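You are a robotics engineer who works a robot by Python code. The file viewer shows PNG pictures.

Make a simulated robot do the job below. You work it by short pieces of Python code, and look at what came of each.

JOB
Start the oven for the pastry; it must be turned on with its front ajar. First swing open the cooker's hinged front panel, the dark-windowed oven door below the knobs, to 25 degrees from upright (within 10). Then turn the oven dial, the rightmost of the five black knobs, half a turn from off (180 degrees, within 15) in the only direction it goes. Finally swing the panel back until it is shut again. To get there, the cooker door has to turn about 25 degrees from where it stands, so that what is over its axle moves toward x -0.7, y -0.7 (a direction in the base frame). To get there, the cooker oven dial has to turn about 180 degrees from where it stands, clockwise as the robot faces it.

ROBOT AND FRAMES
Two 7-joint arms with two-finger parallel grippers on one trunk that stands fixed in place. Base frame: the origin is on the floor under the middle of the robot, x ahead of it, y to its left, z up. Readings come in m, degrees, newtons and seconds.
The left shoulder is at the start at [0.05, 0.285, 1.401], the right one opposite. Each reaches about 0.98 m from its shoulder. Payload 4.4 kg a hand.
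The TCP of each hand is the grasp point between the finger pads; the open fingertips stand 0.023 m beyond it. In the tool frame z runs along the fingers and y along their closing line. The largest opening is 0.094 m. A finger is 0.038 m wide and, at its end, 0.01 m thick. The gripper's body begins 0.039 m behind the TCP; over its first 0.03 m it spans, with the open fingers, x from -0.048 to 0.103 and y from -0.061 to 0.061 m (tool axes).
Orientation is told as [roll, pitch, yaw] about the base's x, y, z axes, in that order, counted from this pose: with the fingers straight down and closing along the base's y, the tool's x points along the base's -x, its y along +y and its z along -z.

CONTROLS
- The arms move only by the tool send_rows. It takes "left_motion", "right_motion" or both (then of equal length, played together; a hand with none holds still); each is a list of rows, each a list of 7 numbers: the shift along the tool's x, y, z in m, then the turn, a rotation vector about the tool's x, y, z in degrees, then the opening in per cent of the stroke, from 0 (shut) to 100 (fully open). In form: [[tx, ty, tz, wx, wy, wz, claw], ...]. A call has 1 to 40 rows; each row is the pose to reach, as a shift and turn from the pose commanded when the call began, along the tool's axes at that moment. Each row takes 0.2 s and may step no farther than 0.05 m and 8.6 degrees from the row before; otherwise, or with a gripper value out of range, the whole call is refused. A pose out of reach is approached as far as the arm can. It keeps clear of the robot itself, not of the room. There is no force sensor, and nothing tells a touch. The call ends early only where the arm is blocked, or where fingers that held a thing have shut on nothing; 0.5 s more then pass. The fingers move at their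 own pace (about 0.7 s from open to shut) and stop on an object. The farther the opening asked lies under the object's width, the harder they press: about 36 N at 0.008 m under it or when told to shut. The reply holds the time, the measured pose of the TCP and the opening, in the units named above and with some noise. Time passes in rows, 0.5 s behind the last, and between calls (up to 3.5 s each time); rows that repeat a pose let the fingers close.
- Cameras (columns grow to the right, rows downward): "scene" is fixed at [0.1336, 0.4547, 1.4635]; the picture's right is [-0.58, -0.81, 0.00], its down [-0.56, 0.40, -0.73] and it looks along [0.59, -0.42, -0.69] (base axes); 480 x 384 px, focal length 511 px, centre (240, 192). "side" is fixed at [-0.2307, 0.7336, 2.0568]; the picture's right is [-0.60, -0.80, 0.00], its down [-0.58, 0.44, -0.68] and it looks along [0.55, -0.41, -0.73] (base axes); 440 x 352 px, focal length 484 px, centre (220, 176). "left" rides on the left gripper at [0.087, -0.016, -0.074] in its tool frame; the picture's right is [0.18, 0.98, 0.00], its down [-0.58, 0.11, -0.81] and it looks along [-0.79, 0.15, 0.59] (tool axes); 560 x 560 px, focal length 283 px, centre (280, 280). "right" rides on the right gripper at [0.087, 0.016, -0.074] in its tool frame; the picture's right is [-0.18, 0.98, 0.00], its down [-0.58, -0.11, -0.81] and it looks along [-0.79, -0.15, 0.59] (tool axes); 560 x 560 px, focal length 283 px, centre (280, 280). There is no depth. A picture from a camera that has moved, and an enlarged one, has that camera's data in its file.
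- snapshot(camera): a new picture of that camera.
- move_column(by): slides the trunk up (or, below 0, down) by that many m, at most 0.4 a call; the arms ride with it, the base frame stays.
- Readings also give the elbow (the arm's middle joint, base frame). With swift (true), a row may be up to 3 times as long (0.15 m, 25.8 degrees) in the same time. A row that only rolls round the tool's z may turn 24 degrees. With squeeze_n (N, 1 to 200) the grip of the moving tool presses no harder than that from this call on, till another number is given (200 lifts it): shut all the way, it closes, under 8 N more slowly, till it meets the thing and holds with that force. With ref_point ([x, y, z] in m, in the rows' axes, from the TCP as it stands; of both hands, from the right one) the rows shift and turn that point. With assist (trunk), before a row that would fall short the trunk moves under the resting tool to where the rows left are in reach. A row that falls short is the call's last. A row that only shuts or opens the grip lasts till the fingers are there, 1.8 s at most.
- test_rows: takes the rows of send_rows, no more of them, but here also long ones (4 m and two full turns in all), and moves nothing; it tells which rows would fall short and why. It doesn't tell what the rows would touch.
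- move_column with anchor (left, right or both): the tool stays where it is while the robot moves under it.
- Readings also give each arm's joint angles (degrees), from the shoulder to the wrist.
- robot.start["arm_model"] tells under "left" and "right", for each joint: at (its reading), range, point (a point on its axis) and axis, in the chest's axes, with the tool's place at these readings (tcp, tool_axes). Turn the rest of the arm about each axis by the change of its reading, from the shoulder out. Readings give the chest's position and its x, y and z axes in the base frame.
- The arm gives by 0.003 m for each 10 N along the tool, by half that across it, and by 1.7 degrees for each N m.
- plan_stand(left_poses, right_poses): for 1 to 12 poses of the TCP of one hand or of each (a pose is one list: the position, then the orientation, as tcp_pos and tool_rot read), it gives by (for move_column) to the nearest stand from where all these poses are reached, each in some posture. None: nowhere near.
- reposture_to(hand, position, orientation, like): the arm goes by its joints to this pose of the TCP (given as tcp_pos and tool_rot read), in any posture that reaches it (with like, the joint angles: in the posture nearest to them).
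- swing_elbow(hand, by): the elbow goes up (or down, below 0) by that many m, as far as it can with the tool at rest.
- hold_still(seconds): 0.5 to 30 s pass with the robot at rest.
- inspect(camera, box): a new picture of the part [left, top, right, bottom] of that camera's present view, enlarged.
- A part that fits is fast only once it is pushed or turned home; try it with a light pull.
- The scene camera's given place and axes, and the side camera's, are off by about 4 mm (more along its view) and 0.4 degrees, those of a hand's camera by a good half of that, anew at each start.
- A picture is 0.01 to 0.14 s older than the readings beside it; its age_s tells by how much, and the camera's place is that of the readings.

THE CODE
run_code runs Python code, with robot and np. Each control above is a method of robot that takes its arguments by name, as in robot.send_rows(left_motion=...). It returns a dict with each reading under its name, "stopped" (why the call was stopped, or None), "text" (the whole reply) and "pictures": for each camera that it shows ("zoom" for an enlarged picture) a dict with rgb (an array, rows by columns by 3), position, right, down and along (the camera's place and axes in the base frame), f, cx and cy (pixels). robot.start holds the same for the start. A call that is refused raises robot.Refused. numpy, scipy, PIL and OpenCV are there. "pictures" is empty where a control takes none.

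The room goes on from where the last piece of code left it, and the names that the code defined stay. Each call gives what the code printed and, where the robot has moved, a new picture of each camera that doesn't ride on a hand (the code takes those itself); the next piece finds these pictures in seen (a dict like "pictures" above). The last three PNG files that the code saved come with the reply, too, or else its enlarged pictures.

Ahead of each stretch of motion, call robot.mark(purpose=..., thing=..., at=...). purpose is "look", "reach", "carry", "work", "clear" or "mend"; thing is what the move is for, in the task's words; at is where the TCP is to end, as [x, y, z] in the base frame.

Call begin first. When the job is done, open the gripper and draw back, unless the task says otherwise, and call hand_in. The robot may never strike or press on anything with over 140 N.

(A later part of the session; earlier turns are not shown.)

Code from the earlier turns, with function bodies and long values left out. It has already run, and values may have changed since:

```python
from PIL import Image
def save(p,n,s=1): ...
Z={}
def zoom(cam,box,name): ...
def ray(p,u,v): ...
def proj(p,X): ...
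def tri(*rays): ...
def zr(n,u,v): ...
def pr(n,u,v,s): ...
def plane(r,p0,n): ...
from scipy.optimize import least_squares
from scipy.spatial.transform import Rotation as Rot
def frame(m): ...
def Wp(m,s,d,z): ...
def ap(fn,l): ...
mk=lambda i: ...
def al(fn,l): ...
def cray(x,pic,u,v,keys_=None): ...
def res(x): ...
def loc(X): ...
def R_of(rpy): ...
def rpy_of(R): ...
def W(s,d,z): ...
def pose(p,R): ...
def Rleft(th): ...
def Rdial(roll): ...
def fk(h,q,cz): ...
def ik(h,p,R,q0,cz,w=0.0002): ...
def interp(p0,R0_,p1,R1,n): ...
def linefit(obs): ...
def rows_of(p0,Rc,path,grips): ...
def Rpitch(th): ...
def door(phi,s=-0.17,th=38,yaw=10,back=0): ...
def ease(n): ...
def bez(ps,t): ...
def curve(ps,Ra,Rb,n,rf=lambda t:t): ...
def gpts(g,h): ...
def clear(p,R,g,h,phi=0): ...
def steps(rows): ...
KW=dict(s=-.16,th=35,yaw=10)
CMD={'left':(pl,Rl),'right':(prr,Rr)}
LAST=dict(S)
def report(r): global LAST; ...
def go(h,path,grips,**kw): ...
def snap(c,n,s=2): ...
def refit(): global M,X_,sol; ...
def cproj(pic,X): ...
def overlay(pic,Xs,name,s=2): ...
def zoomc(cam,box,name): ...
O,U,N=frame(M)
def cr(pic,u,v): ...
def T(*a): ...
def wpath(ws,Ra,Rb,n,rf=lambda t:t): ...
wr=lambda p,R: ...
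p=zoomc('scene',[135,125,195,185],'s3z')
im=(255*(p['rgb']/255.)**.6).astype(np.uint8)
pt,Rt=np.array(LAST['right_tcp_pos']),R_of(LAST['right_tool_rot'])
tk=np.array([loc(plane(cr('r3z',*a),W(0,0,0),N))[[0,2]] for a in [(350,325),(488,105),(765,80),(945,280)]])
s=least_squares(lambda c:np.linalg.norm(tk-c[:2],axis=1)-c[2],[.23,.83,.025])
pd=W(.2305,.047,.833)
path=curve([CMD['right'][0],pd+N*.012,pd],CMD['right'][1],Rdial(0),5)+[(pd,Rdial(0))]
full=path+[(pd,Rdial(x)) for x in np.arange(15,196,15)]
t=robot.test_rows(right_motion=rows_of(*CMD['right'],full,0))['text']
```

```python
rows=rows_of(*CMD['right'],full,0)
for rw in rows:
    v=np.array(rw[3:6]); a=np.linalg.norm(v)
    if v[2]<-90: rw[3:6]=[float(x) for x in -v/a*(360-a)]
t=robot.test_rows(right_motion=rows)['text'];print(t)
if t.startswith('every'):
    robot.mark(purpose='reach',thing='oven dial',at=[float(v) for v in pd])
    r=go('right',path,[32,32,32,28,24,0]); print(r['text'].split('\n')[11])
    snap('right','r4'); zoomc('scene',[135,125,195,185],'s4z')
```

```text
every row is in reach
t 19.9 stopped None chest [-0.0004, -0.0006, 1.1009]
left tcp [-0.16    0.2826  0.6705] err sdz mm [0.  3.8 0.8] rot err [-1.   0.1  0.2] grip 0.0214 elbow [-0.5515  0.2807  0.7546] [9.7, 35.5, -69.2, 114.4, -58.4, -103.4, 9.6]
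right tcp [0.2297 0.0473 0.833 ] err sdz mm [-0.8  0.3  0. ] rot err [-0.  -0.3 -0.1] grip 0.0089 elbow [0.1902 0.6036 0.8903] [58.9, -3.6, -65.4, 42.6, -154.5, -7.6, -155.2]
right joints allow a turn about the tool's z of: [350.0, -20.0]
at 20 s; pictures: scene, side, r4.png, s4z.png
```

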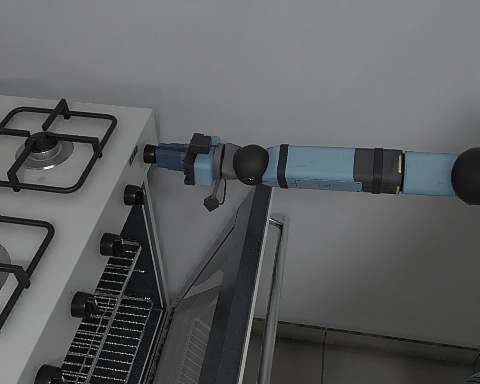

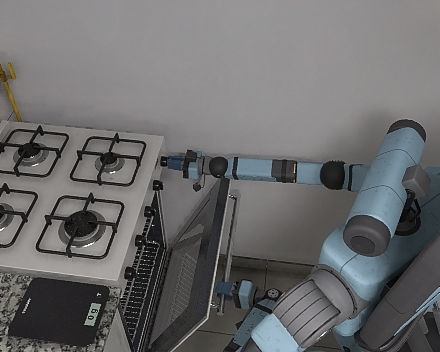

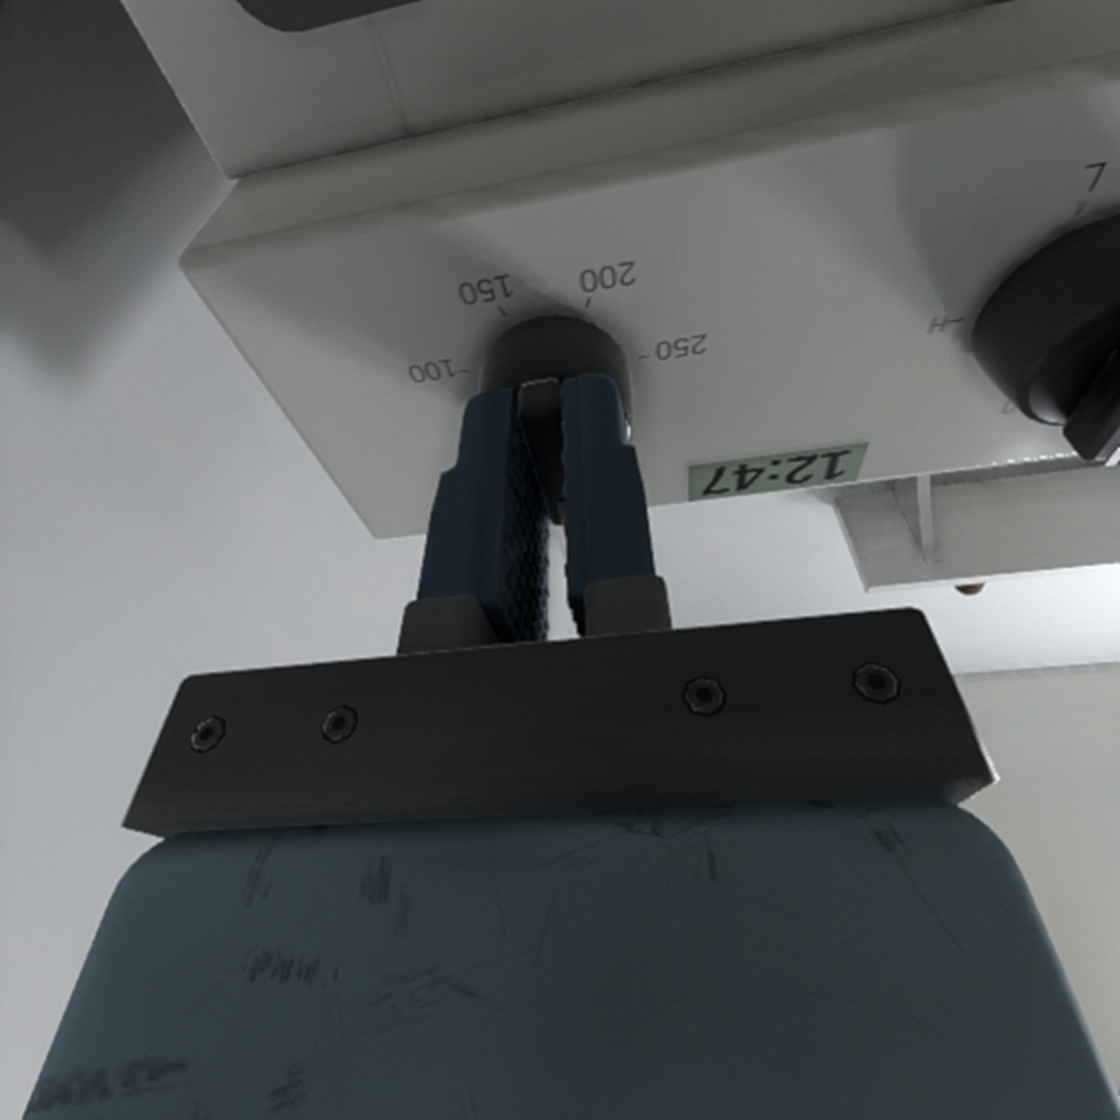

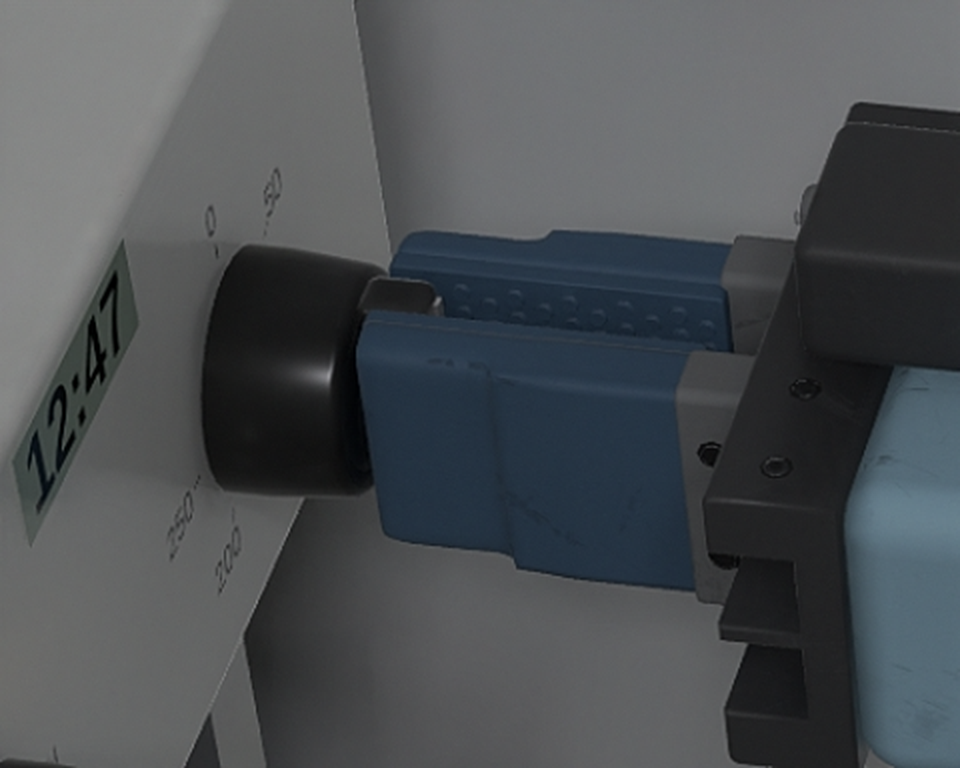

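```python
ang=180.5*ease(16)
rows=[[0,0,0,0,0,float(a),0] for a in ang]
robot.mark(purpose='work',thing='oven dial',at=[float(v) for v in pd])
r=robot.send_rows(right_motion=rows); CMD['right']=(pd,Rdial(180.5)); report(r)
snap('right','r5'); zoomc('scene',[135,125,195,185],'s5z');
p=zoomc('right',[205,140,355,290],'r5z'); save((255*(p['rgb']/255.)**.6).astype(np.uint8),'r5z.png',2)
```

```text
t 23.7 stopped None chest [-0.0005, -0.0006, 1.1009]
left tcp [-0.1594  0.2824  0.671 ] err sdz mm [0.6 3.6 1.3] rot err [-1.   0.1  0.1] grip 0.0214 elbow [-0.5514  0.2833  0.7531] [9.6, 35.5, -69.2, 114.4, -58.4, -103.4, 9.7]
right tcp [0.2298 0.0474 0.8331] err sdz mm [-0.7  0.4  0.1] rot err [ 0.  -0.   0.1] grip 0.009 elbow [0.2228 0.5952 0.9459] [68.5, -1.6, -90.9, 42.7, -99.1, -15.8, -4.9]
at 24 s; pictures: scene, side, r5.png, s5z.png, r5z.png
```

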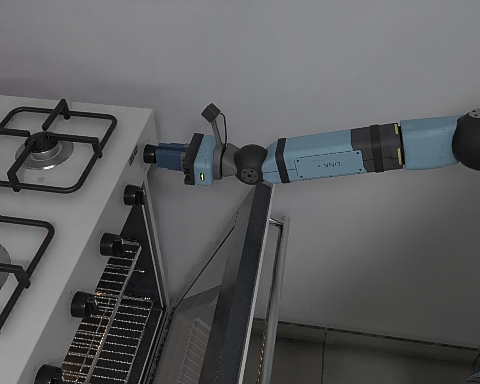

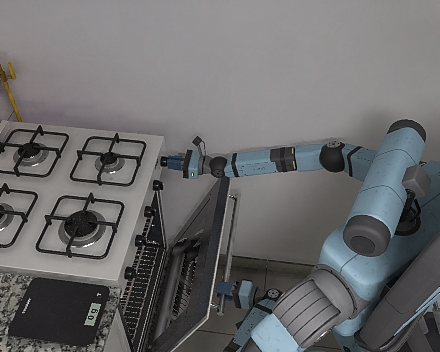

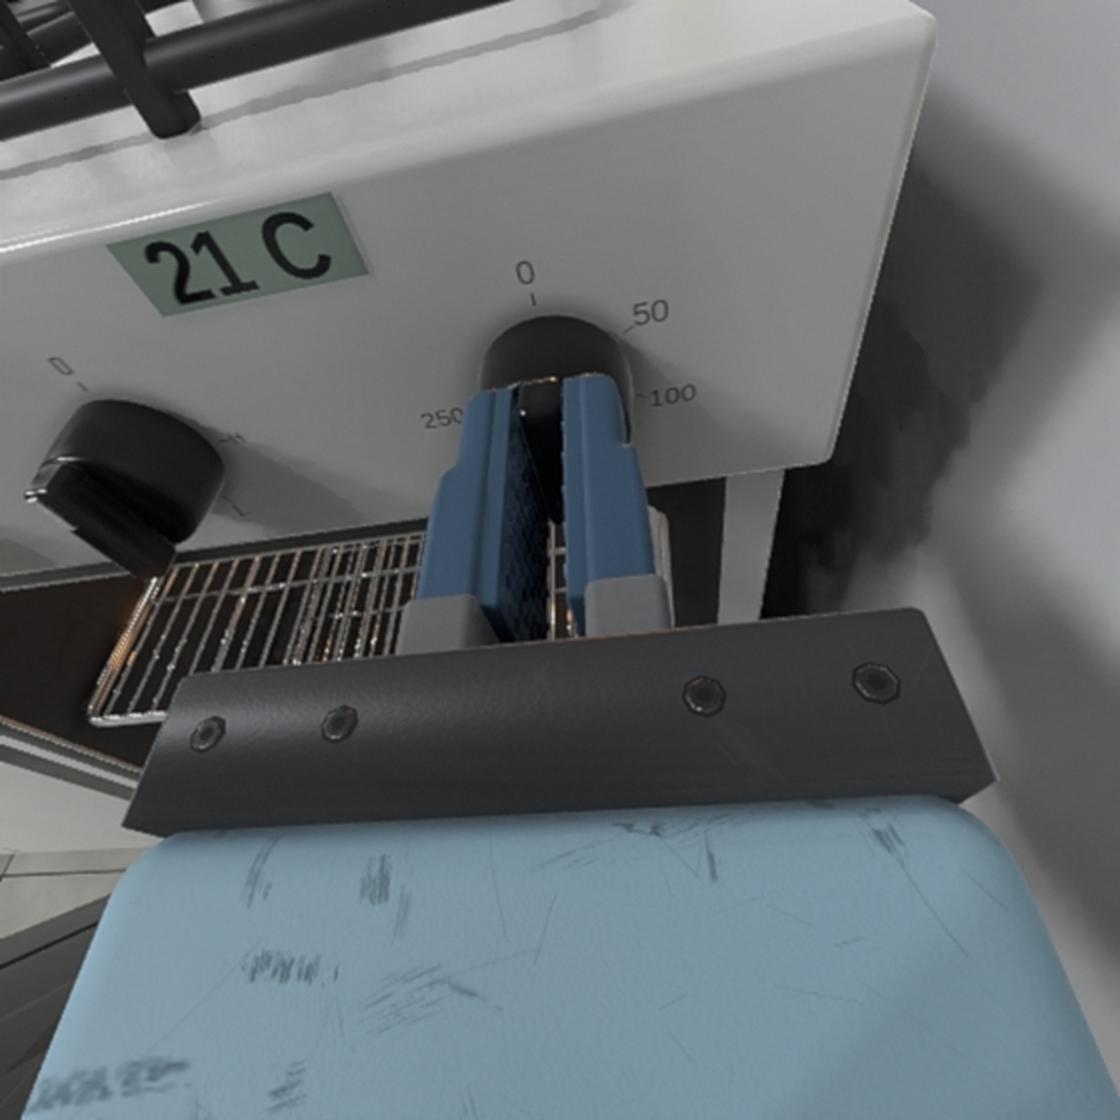

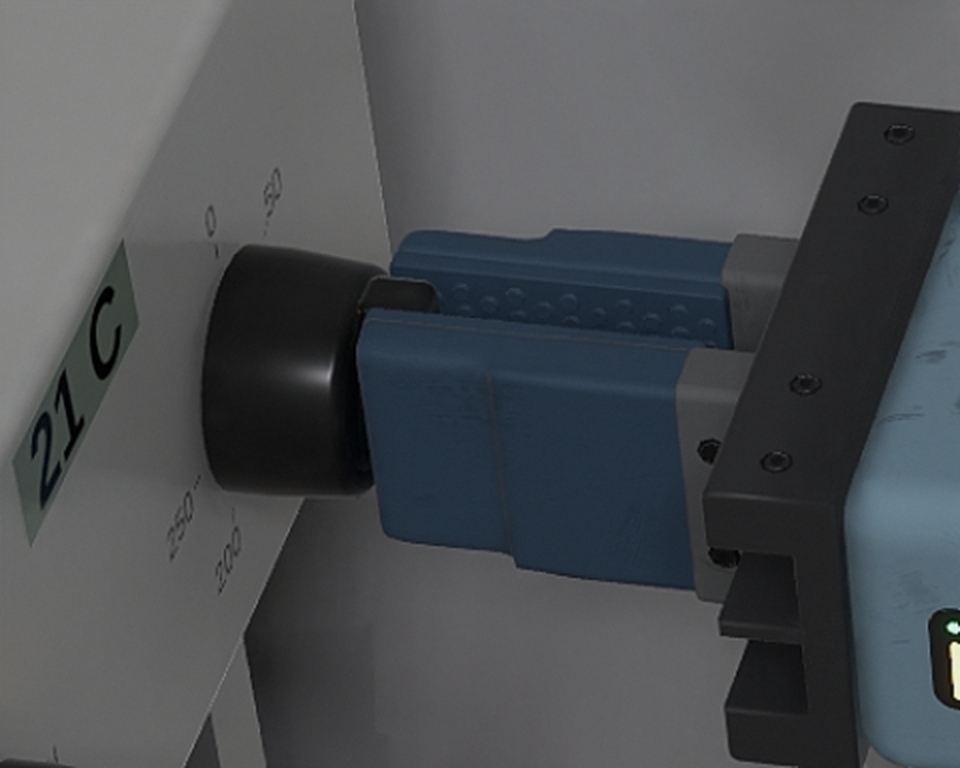

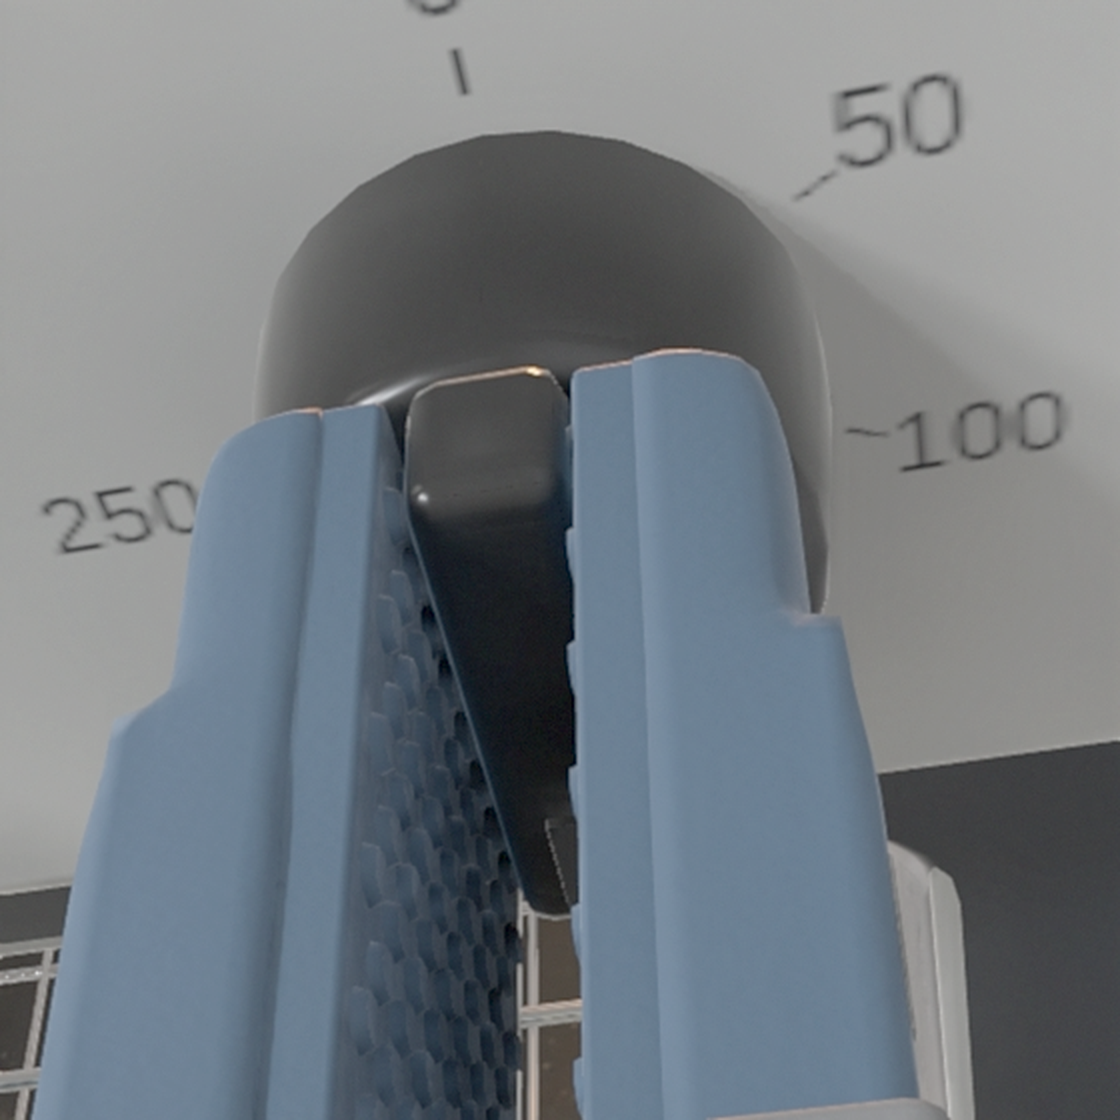

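```python
Rc=CMD['right'][1]
end=W(.17,.15,.91)
pathB=[(pd,Rc)]+curve([pd,pd+N*.05,W(.21,.13,.89),end],Rc,Rc,9)
gB=[40,45,52,62,75,88,100,100,100,100]
q=np.array(LAST['right_joint angles'])
for (p,R),g in zip(pathB,gB):
    q,e=ik('right',p,R,q,1.1)
    print(loc(p),{k:round(float(v),3) for k,v in clear(p,R,g,'right',25.5).items()},np.round(q),loc(fk('right',q,1.1)[2][3]))
print(min(clear(end,Rc,100,'right',ph)['door'] for ph in range(26)))
rows=rows_of(*CMD['right'],pathB,gB);print(steps(rows),robot.test_rows(right_motion=rows)['text'])
```

```text
[0.2305 0.047  0.833 ] {'body': 0.024, 'knobs': 0.0, 'door': 0.046, 'bar': 0.111, 'wall': 0.083} [ 68.  -1. -91.  43. -99. -16.  -5.] [0.2223 0.5932 0.9457]
[0.2304 0.0528 0.8333] {'body': 0.03, 'knobs': 0.0, 'door': 0.046, 'bar': 0.11, 'wall': 0.083} [ 68.  -0. -89.  45. -97. -15.  -9.] [0.2278 0.6007 0.9406]
[0.2297 0.0632 0.835 ] {'body': 0.04, 'knobs': 0.006, 'door': 0.046, 'bar': 0.111, 'wall': 0.084} [ 66.   2. -86.  49. -94. -13. -15.] [0.2362 0.614  0.931 ]
[0.2271 0.0797 0.8413] {'body': 0.057, 'knobs': 0.023, 'door': 0.054, 'bar': 0.117, 'wall': 0.087} [ 65.   5. -83.  55. -84. -12. -29.] [0.2497 0.6332 0.9225]
[0.2204 0.0998 0.8549] {'body': 0.077, 'knobs': 0.043, 'door': 0.066, 'bar': 0.13, 'wall': 0.093} [ 68.   9. -89.  63. -66. -16. -41.] [0.2746 0.6488 0.9426]
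[0.209  0.1189 0.8736] {'body': 0.096, 'knobs': 0.062, 'door': 0.082, 'bar': 0.149, 'wall': 0.105} [ 72.  12. -94.  70. -53. -20. -49.] [0.2952 0.6602 0.9689]
[0.1951 0.1335 0.8908] {'body': 0.111, 'knobs': 0.078, 'door': 0.099, 'bar': 0.166, 'wall': 0.115} [ 75.  14. -97.  76. -46. -24. -53.] [0.3076 0.6668 0.9906]
[0.1828 0.1428 0.902 ] {'body': 0.12, 'knobs': 0.09, 'door': 0.11, 'bar': 0.178, 'wall': 0.127} [ 77.  15. -99.  80. -41. -27. -56.] [0.3133 0.6694 1.004 ]
[0.1746 0.1476 0.9075] {'body': 0.125, 'knobs': 0.097, 'door': 0.116, 'bar': 0.182, 'wall': 0.135} [  78.   15. -100.   82.  -39.  -28.  -57.] [0.3155 0.67   1.0106]
[0.17 0.15 0.91] {'body': 0.127, 'knobs': 0.1, 'door': 0.118, 'bar': 0.185, 'wall': 0.14} [  78.   15. -100.   83.  -38.  -29.  -58.] [0.3163 0.6701 1.0137]
0.10144979072230634
(np.float64(0.029040995793128094), 1.052703504508183e-14) every row is in reach
at 24 s; pictures: scene, side
```

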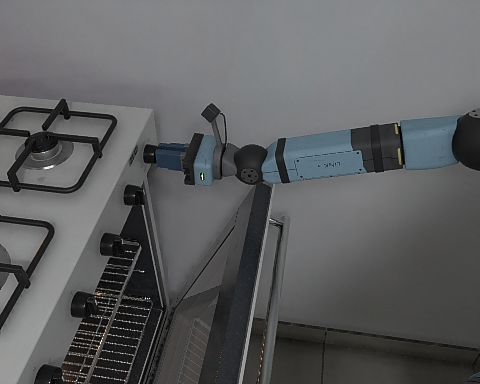

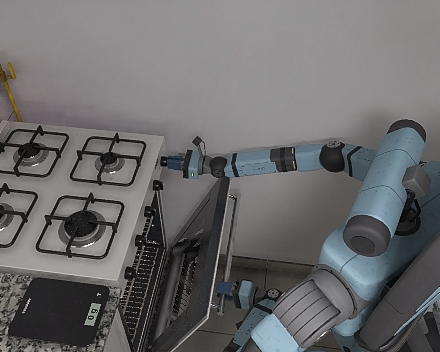

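```python
for s,d,z,yaw,roll in [(.17,.13,.89,0,0),(.12,.13,.885,0,0),(.15,.13,.885,8,0),(.15,.13,.885,-8,0),(.15,.13,.885,0,-25),(.10,.14,.885,0,0),(.14,.125,.88,0,0)]:
    end=W(s,d,z); Re=Rot.from_euler('z',yaw,degrees=True).as_matrix()@Rdial(180.5+roll)
    pathB=[(pd,Rc)]+curve([pd,pd+N*.05,W(.21,d-.015,z-.02),end],Rc,Re,9,lambda t:t*t)
    q=np.array(LAST['right_joint angles']);mx=0
    for (p,R),g in zip(pathB,gB):
        q,e=ik('right',p,R,q,1.1); mx=max(mx,loc(fk('right',q,1.1)[2][3])[0])
    print(s,d,z,yaw,roll,round(mx,3),np.round(q),min(clear(end,Re,100,'right',ph)['door'] for ph in range(26)))
```

```text
0.17 0.13 0.89 0 0 0.301 [ 75.  12. -98.  77. -42. -26. -57.] 0.07670691074944828
0.12 0.13 0.885 0 0 0.29 [  75.    9. -100.   80.  -37.  -32.  -62.] 0.07190843551407503
0.15 0.13 0.885 8 0 0.297 [ 72.  12. -94.  76. -56. -18. -48.] 0.0697338720790972
0.15 0.13 0.885 -8 0 0.29 [ 74.  10. -99.  79. -32. -38. -66.] 0.07071790164802227
0.15 0.13 0.885 0 -25 0.297 [  79.   10. -105.   78.  -41.  -32.  -76.] 0.052297296560718826
0.1 0.14 0.885 0 0 0.292 [  75.    9. -100.   83.  -35.  -35.  -64.] 0.07460710790037713
0.14 0.125 0.88 0 0 0.289 [ 74.  10. -98.  77. -40. -29. -60.] 0.06575695721900485
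at 24 s; pictures: none, as the robot has not moved
```

```python
end=W(.12,.13,.88)
pathB=[(pd,Rc)]+curve([pd,pd+N*.05,W(.21,.115,.86),end],Rc,Rc,9)
gB=[35,40,50,62,75,88,100,100,100,100]
rows=rows_of(*CMD['right'],pathB,gB);t=robot.test_rows(right_motion=rows)['text'];print(steps(rows),t)
if t.startswith('every'):
    robot.mark(purpose='clear',thing='oven dial',at=[float(v) for v in end])
    r=go('right',pathB,gB)
    snap('right','r6'); p=zoomc('scene',[135,125,195,185],'s6z'); save((255*(p['rgb']/255.)**.6).astype(np.uint8),'s6z.png',2)
```

```text
(np.float64(0.02958526932587544), 1.052703504508183e-14) every row is in reach
t 26.5 stopped None chest [-0.0003, -0.0008, 1.1009]
left tcp [-0.1594  0.2826  0.6709] err sdz mm [0.6 3.8 1.2] rot err [-0.7  0.1  0.1] grip 0.0214 elbow [-0.5516  0.2822  0.7559] [9.6, 35.5, -69.2, 114.5, -58.2, -103.3, 9.7]
right tcp [0.1199 0.1312 0.8788] err sdz mm [-0.1  1.2 -1.2] rot err [-0.2 -0.1  0.2] grip 0.094 elbow [0.283  0.6525 0.9537] [69.6, 9.9, -93.1, 79.6, -37.0, -28.8, -68.8]
at 26 s; pictures: scene, side, r6.png, s6z.png
```

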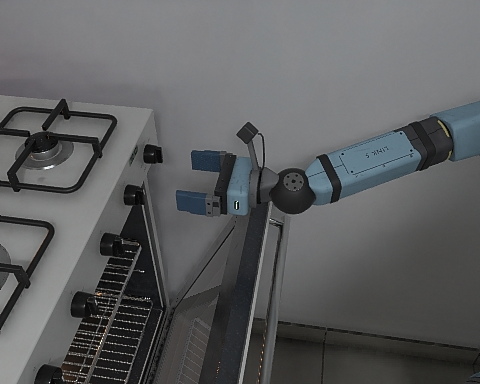

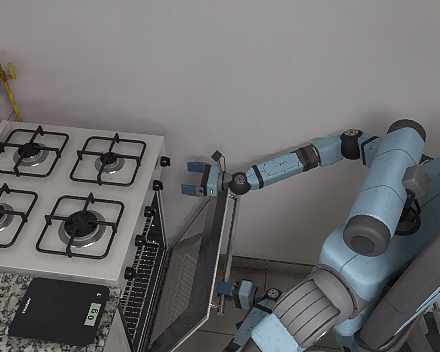

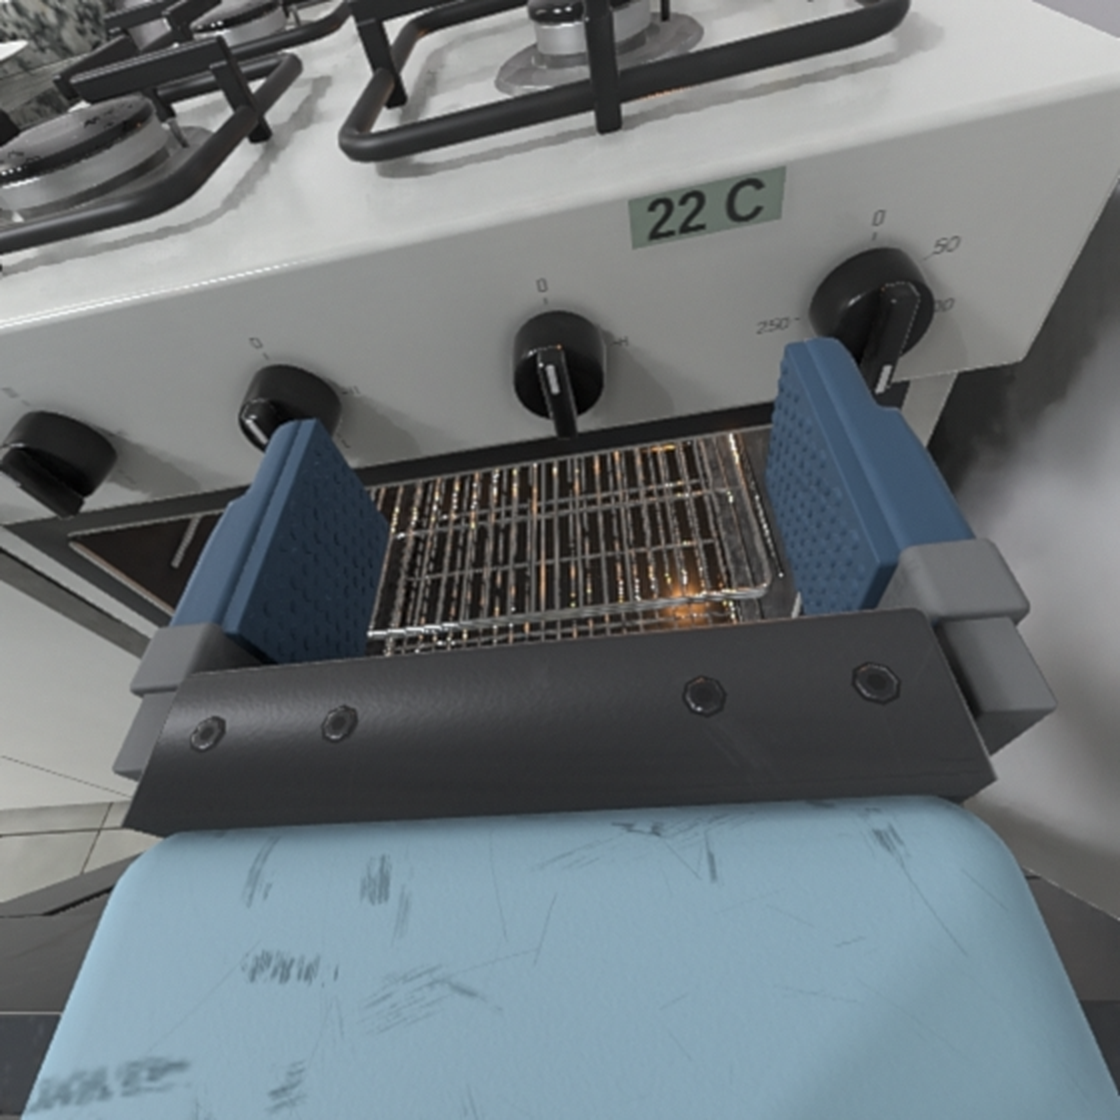

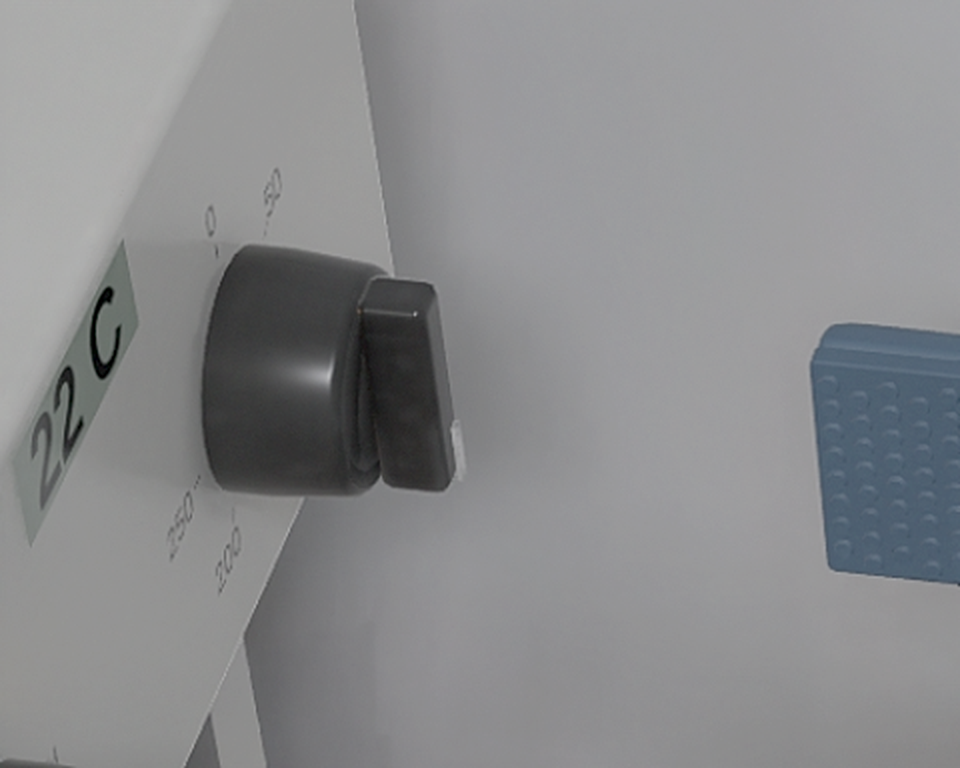

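```python
path=[door(25.3+(-0.25-25.3)*t,**KW) for t in ease(17)]
rows=rows_of(*CMD['left'],path,0)
t=robot.test_rows(left_motion=rows)['text'];print(t,steps(rows))
if t.startswith('every'):
    robot.mark(purpose='work',thing='oven door',at=[float(v) for v in path[-1][0]])
    r=go('left',path,0)
    snap('left','l4'); p=zoomc('scene',[100,95,220,215],'s7')
    save(np.hstack([Z['z1']['rgb'],p['rgb']]),'cmp.png',1.6)
```

```text
every row is in reach (np.float64(0.023772393409574724), 2.549209858701751)
t 30.0 stopped None chest [0.0, 0.0011, 1.0994]
left tcp [-0.1608  0.0584  0.7459] err sdz mm [-0.8  3.2 -0.4] rot err [-0.5 -0.1 -0. ] grip 0.0214 elbow [-0.5894  0.2004  0.8376] [17.1, 49.9, -41.2, 115.8, -7.0, -81.5, -1.2]
right tcp [0.1214 0.131  0.8805] err sdz mm [1.4 1.  0.5] rot err [-0.2 -0.1  0.3] grip 0.094 elbow [0.283  0.6525 0.9537] [69.7, 9.9, -93.1, 79.5, -36.9, -28.7, -68.7]
at 30 s; pictures: scene, side, l4.png, s7.png, cmp.png
```

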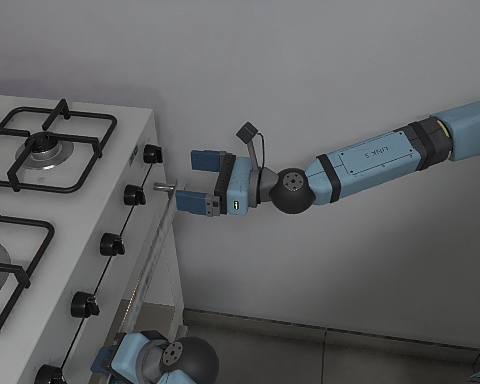

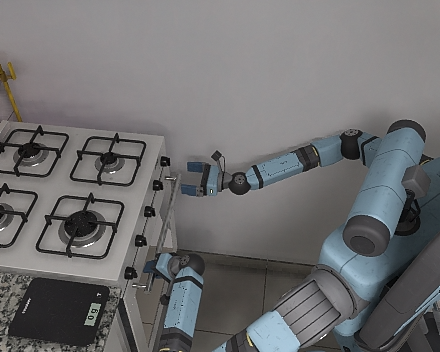

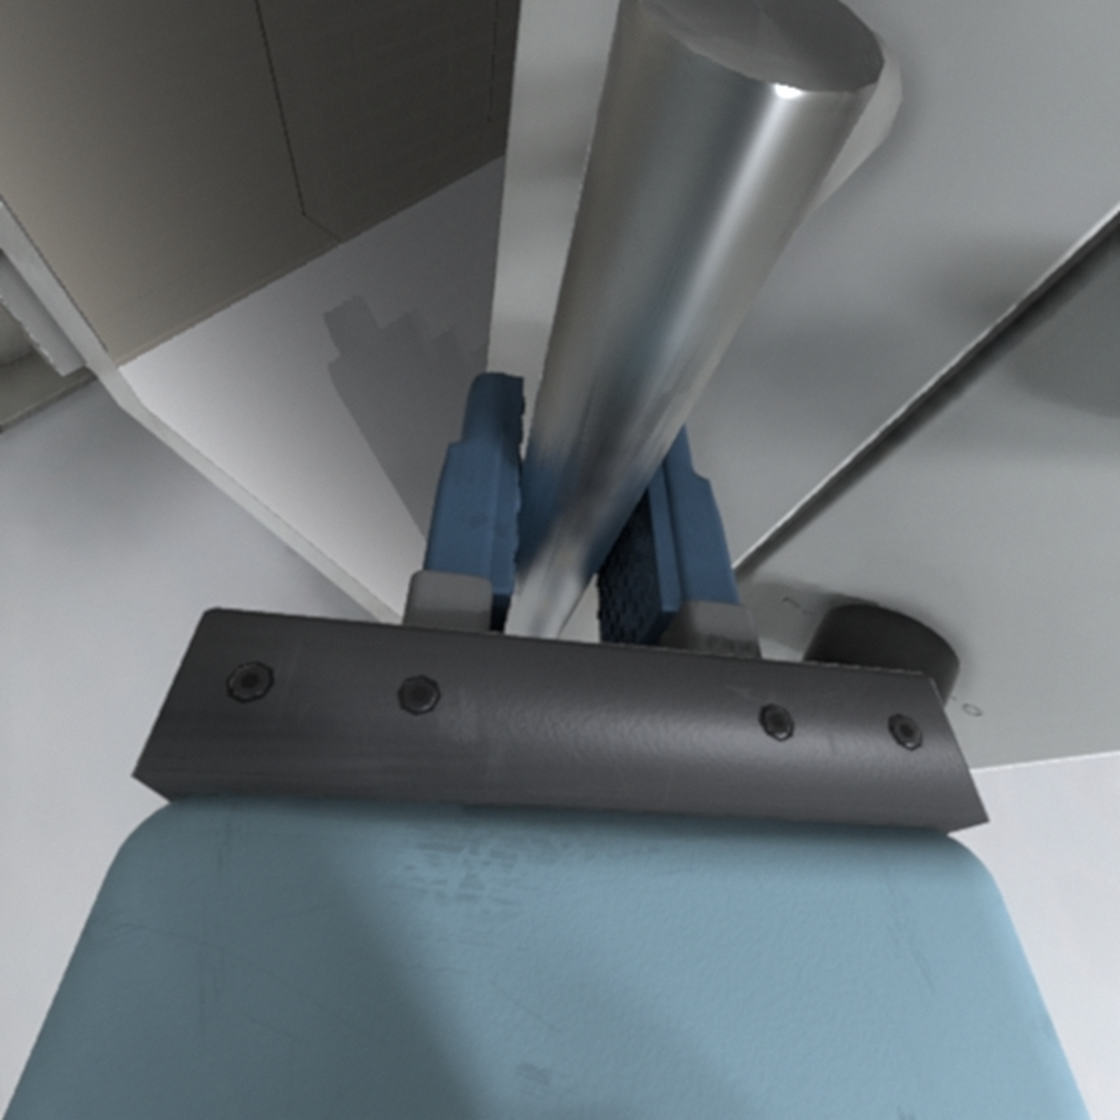

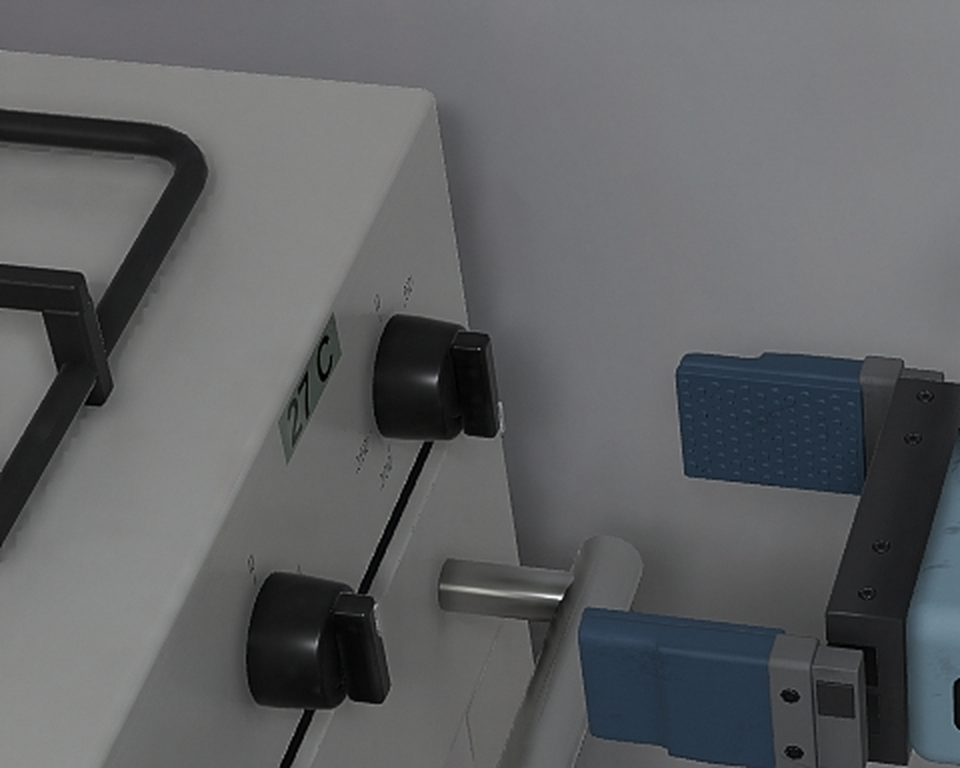

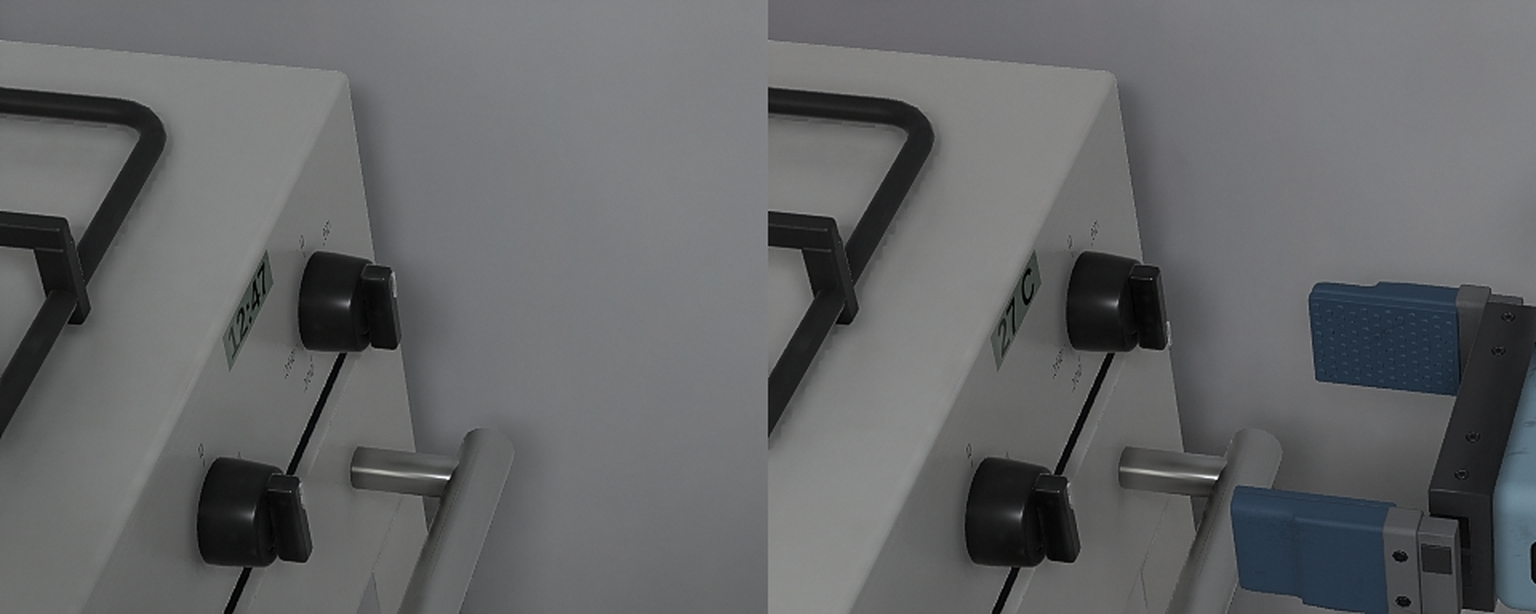

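```python
pc,Rc=CMD['left']
end=door(0,back=.12,**KW)[0]
path=[(pc,Rc)]+curve([pc,end],Rc,Rc,8)
g=[44,45,47,52,65,82,100,100,100]
q=np.array(LAST['left_joint angles'])
for (p,R),gg in zip(path,g):
    q,e=ik('left',p,R,q,1.1)
print(np.round(q),loc(fk('left',q,1.1)[2][3]),[round(float(min(clear(p,R,gg,'left').values())),3) for (p,R),gg in zip(path,g)])
rows=rows_of(pc,Rc,path,g); t=robot.test_rows(left_motion=rows)['text'];print(t,steps(rows))
if t.startswith('every'):
    robot.mark(purpose='clear',thing='oven door handle',at=[float(v) for v in end])
    r=go('left',path,g)
    snap('left','l5',1.5); snap('right','r7',1.5); p=zoomc('scene',[100,95,220,215],'s8')
    Image.fromarray(np.hstack([Z['z1']['rgb'],p['rgb']])).resize((1536,614)).save('s8.png')
```

```text
[ 16.  50. -42. 133.  -8. -98.  -2.] [-0.5952  0.206   0.8351] [0.008, 0.009, 0.01, 0.014, 0.033, 0.048, 0.056, 0.064, 0.068]
every row is in reach (np.float64(0.024807059973136817), 7.147714627038422e-15)
t 32.4 stopped None chest [-0.0004, 0.0009, 1.1006]
left tcp [-0.181   0.1548  0.8112] err sdz mm [-0.1  0.4 -2.6] rot err [-0.1 -0.2  0.2] grip 0.0937 elbow [-0.5984  0.207   0.8396] [15.4, 50.3, -42.2, 133.1, -8.2, -97.7, -1.8]
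right tcp [0.1214 0.1307 0.8803] err sdz mm [1.4 0.7 0.3] rot err [ 0.1 -0.1  0.2] grip 0.094 elbow [0.2801 0.6515 0.9529] [69.5, 9.9, -93.1, 79.4, -37.2, -28.7, -68.6]
at 32 s; pictures: scene, side, l5.png, r7.png, s8.png
```

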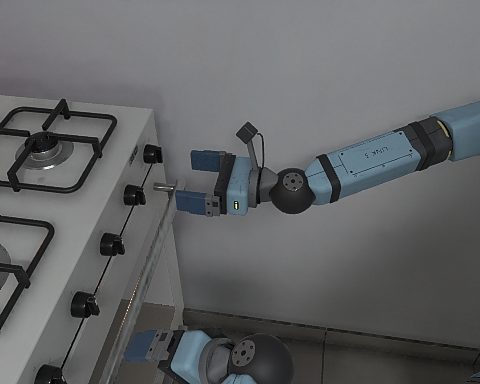

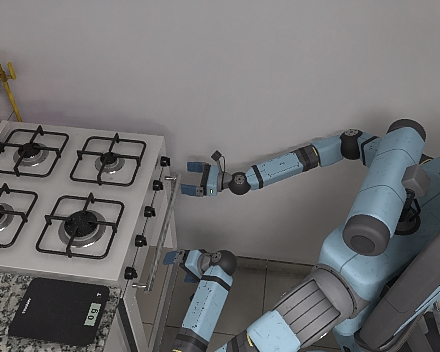

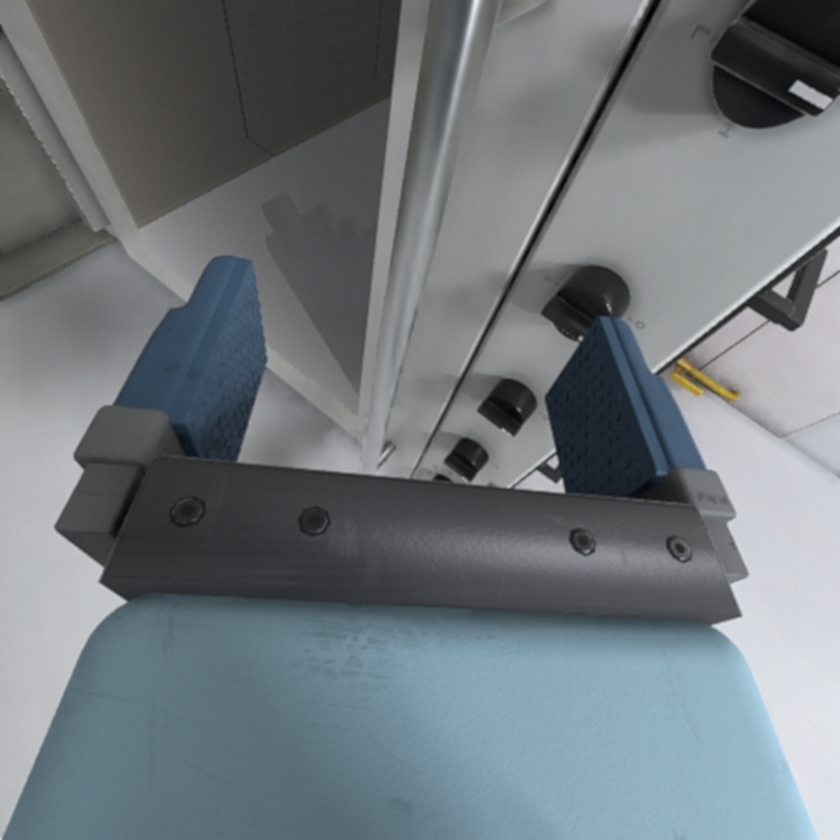

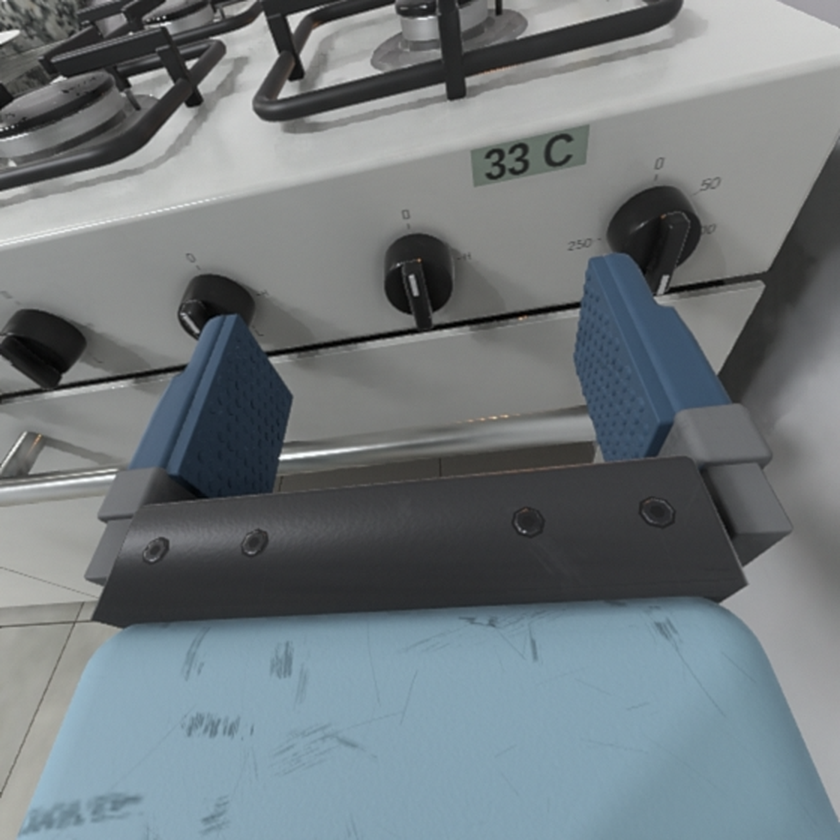

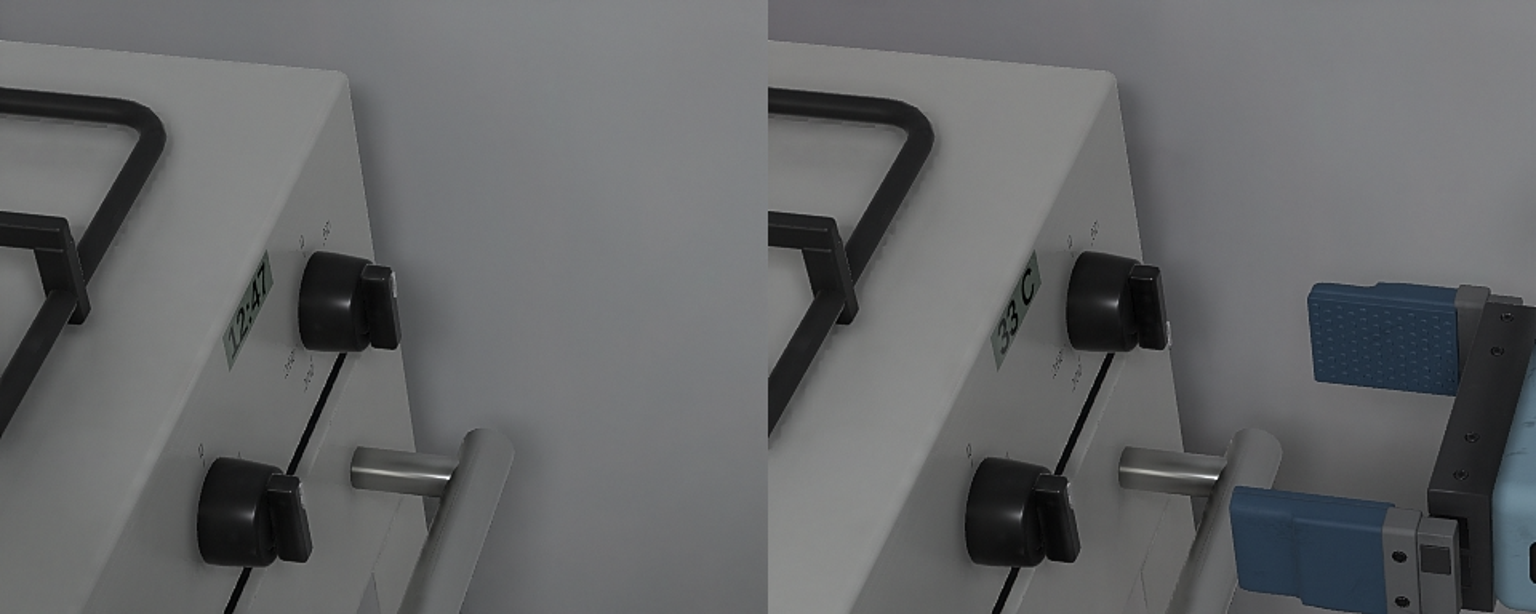

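Request:
hand_in()

```text
Handed in.
```

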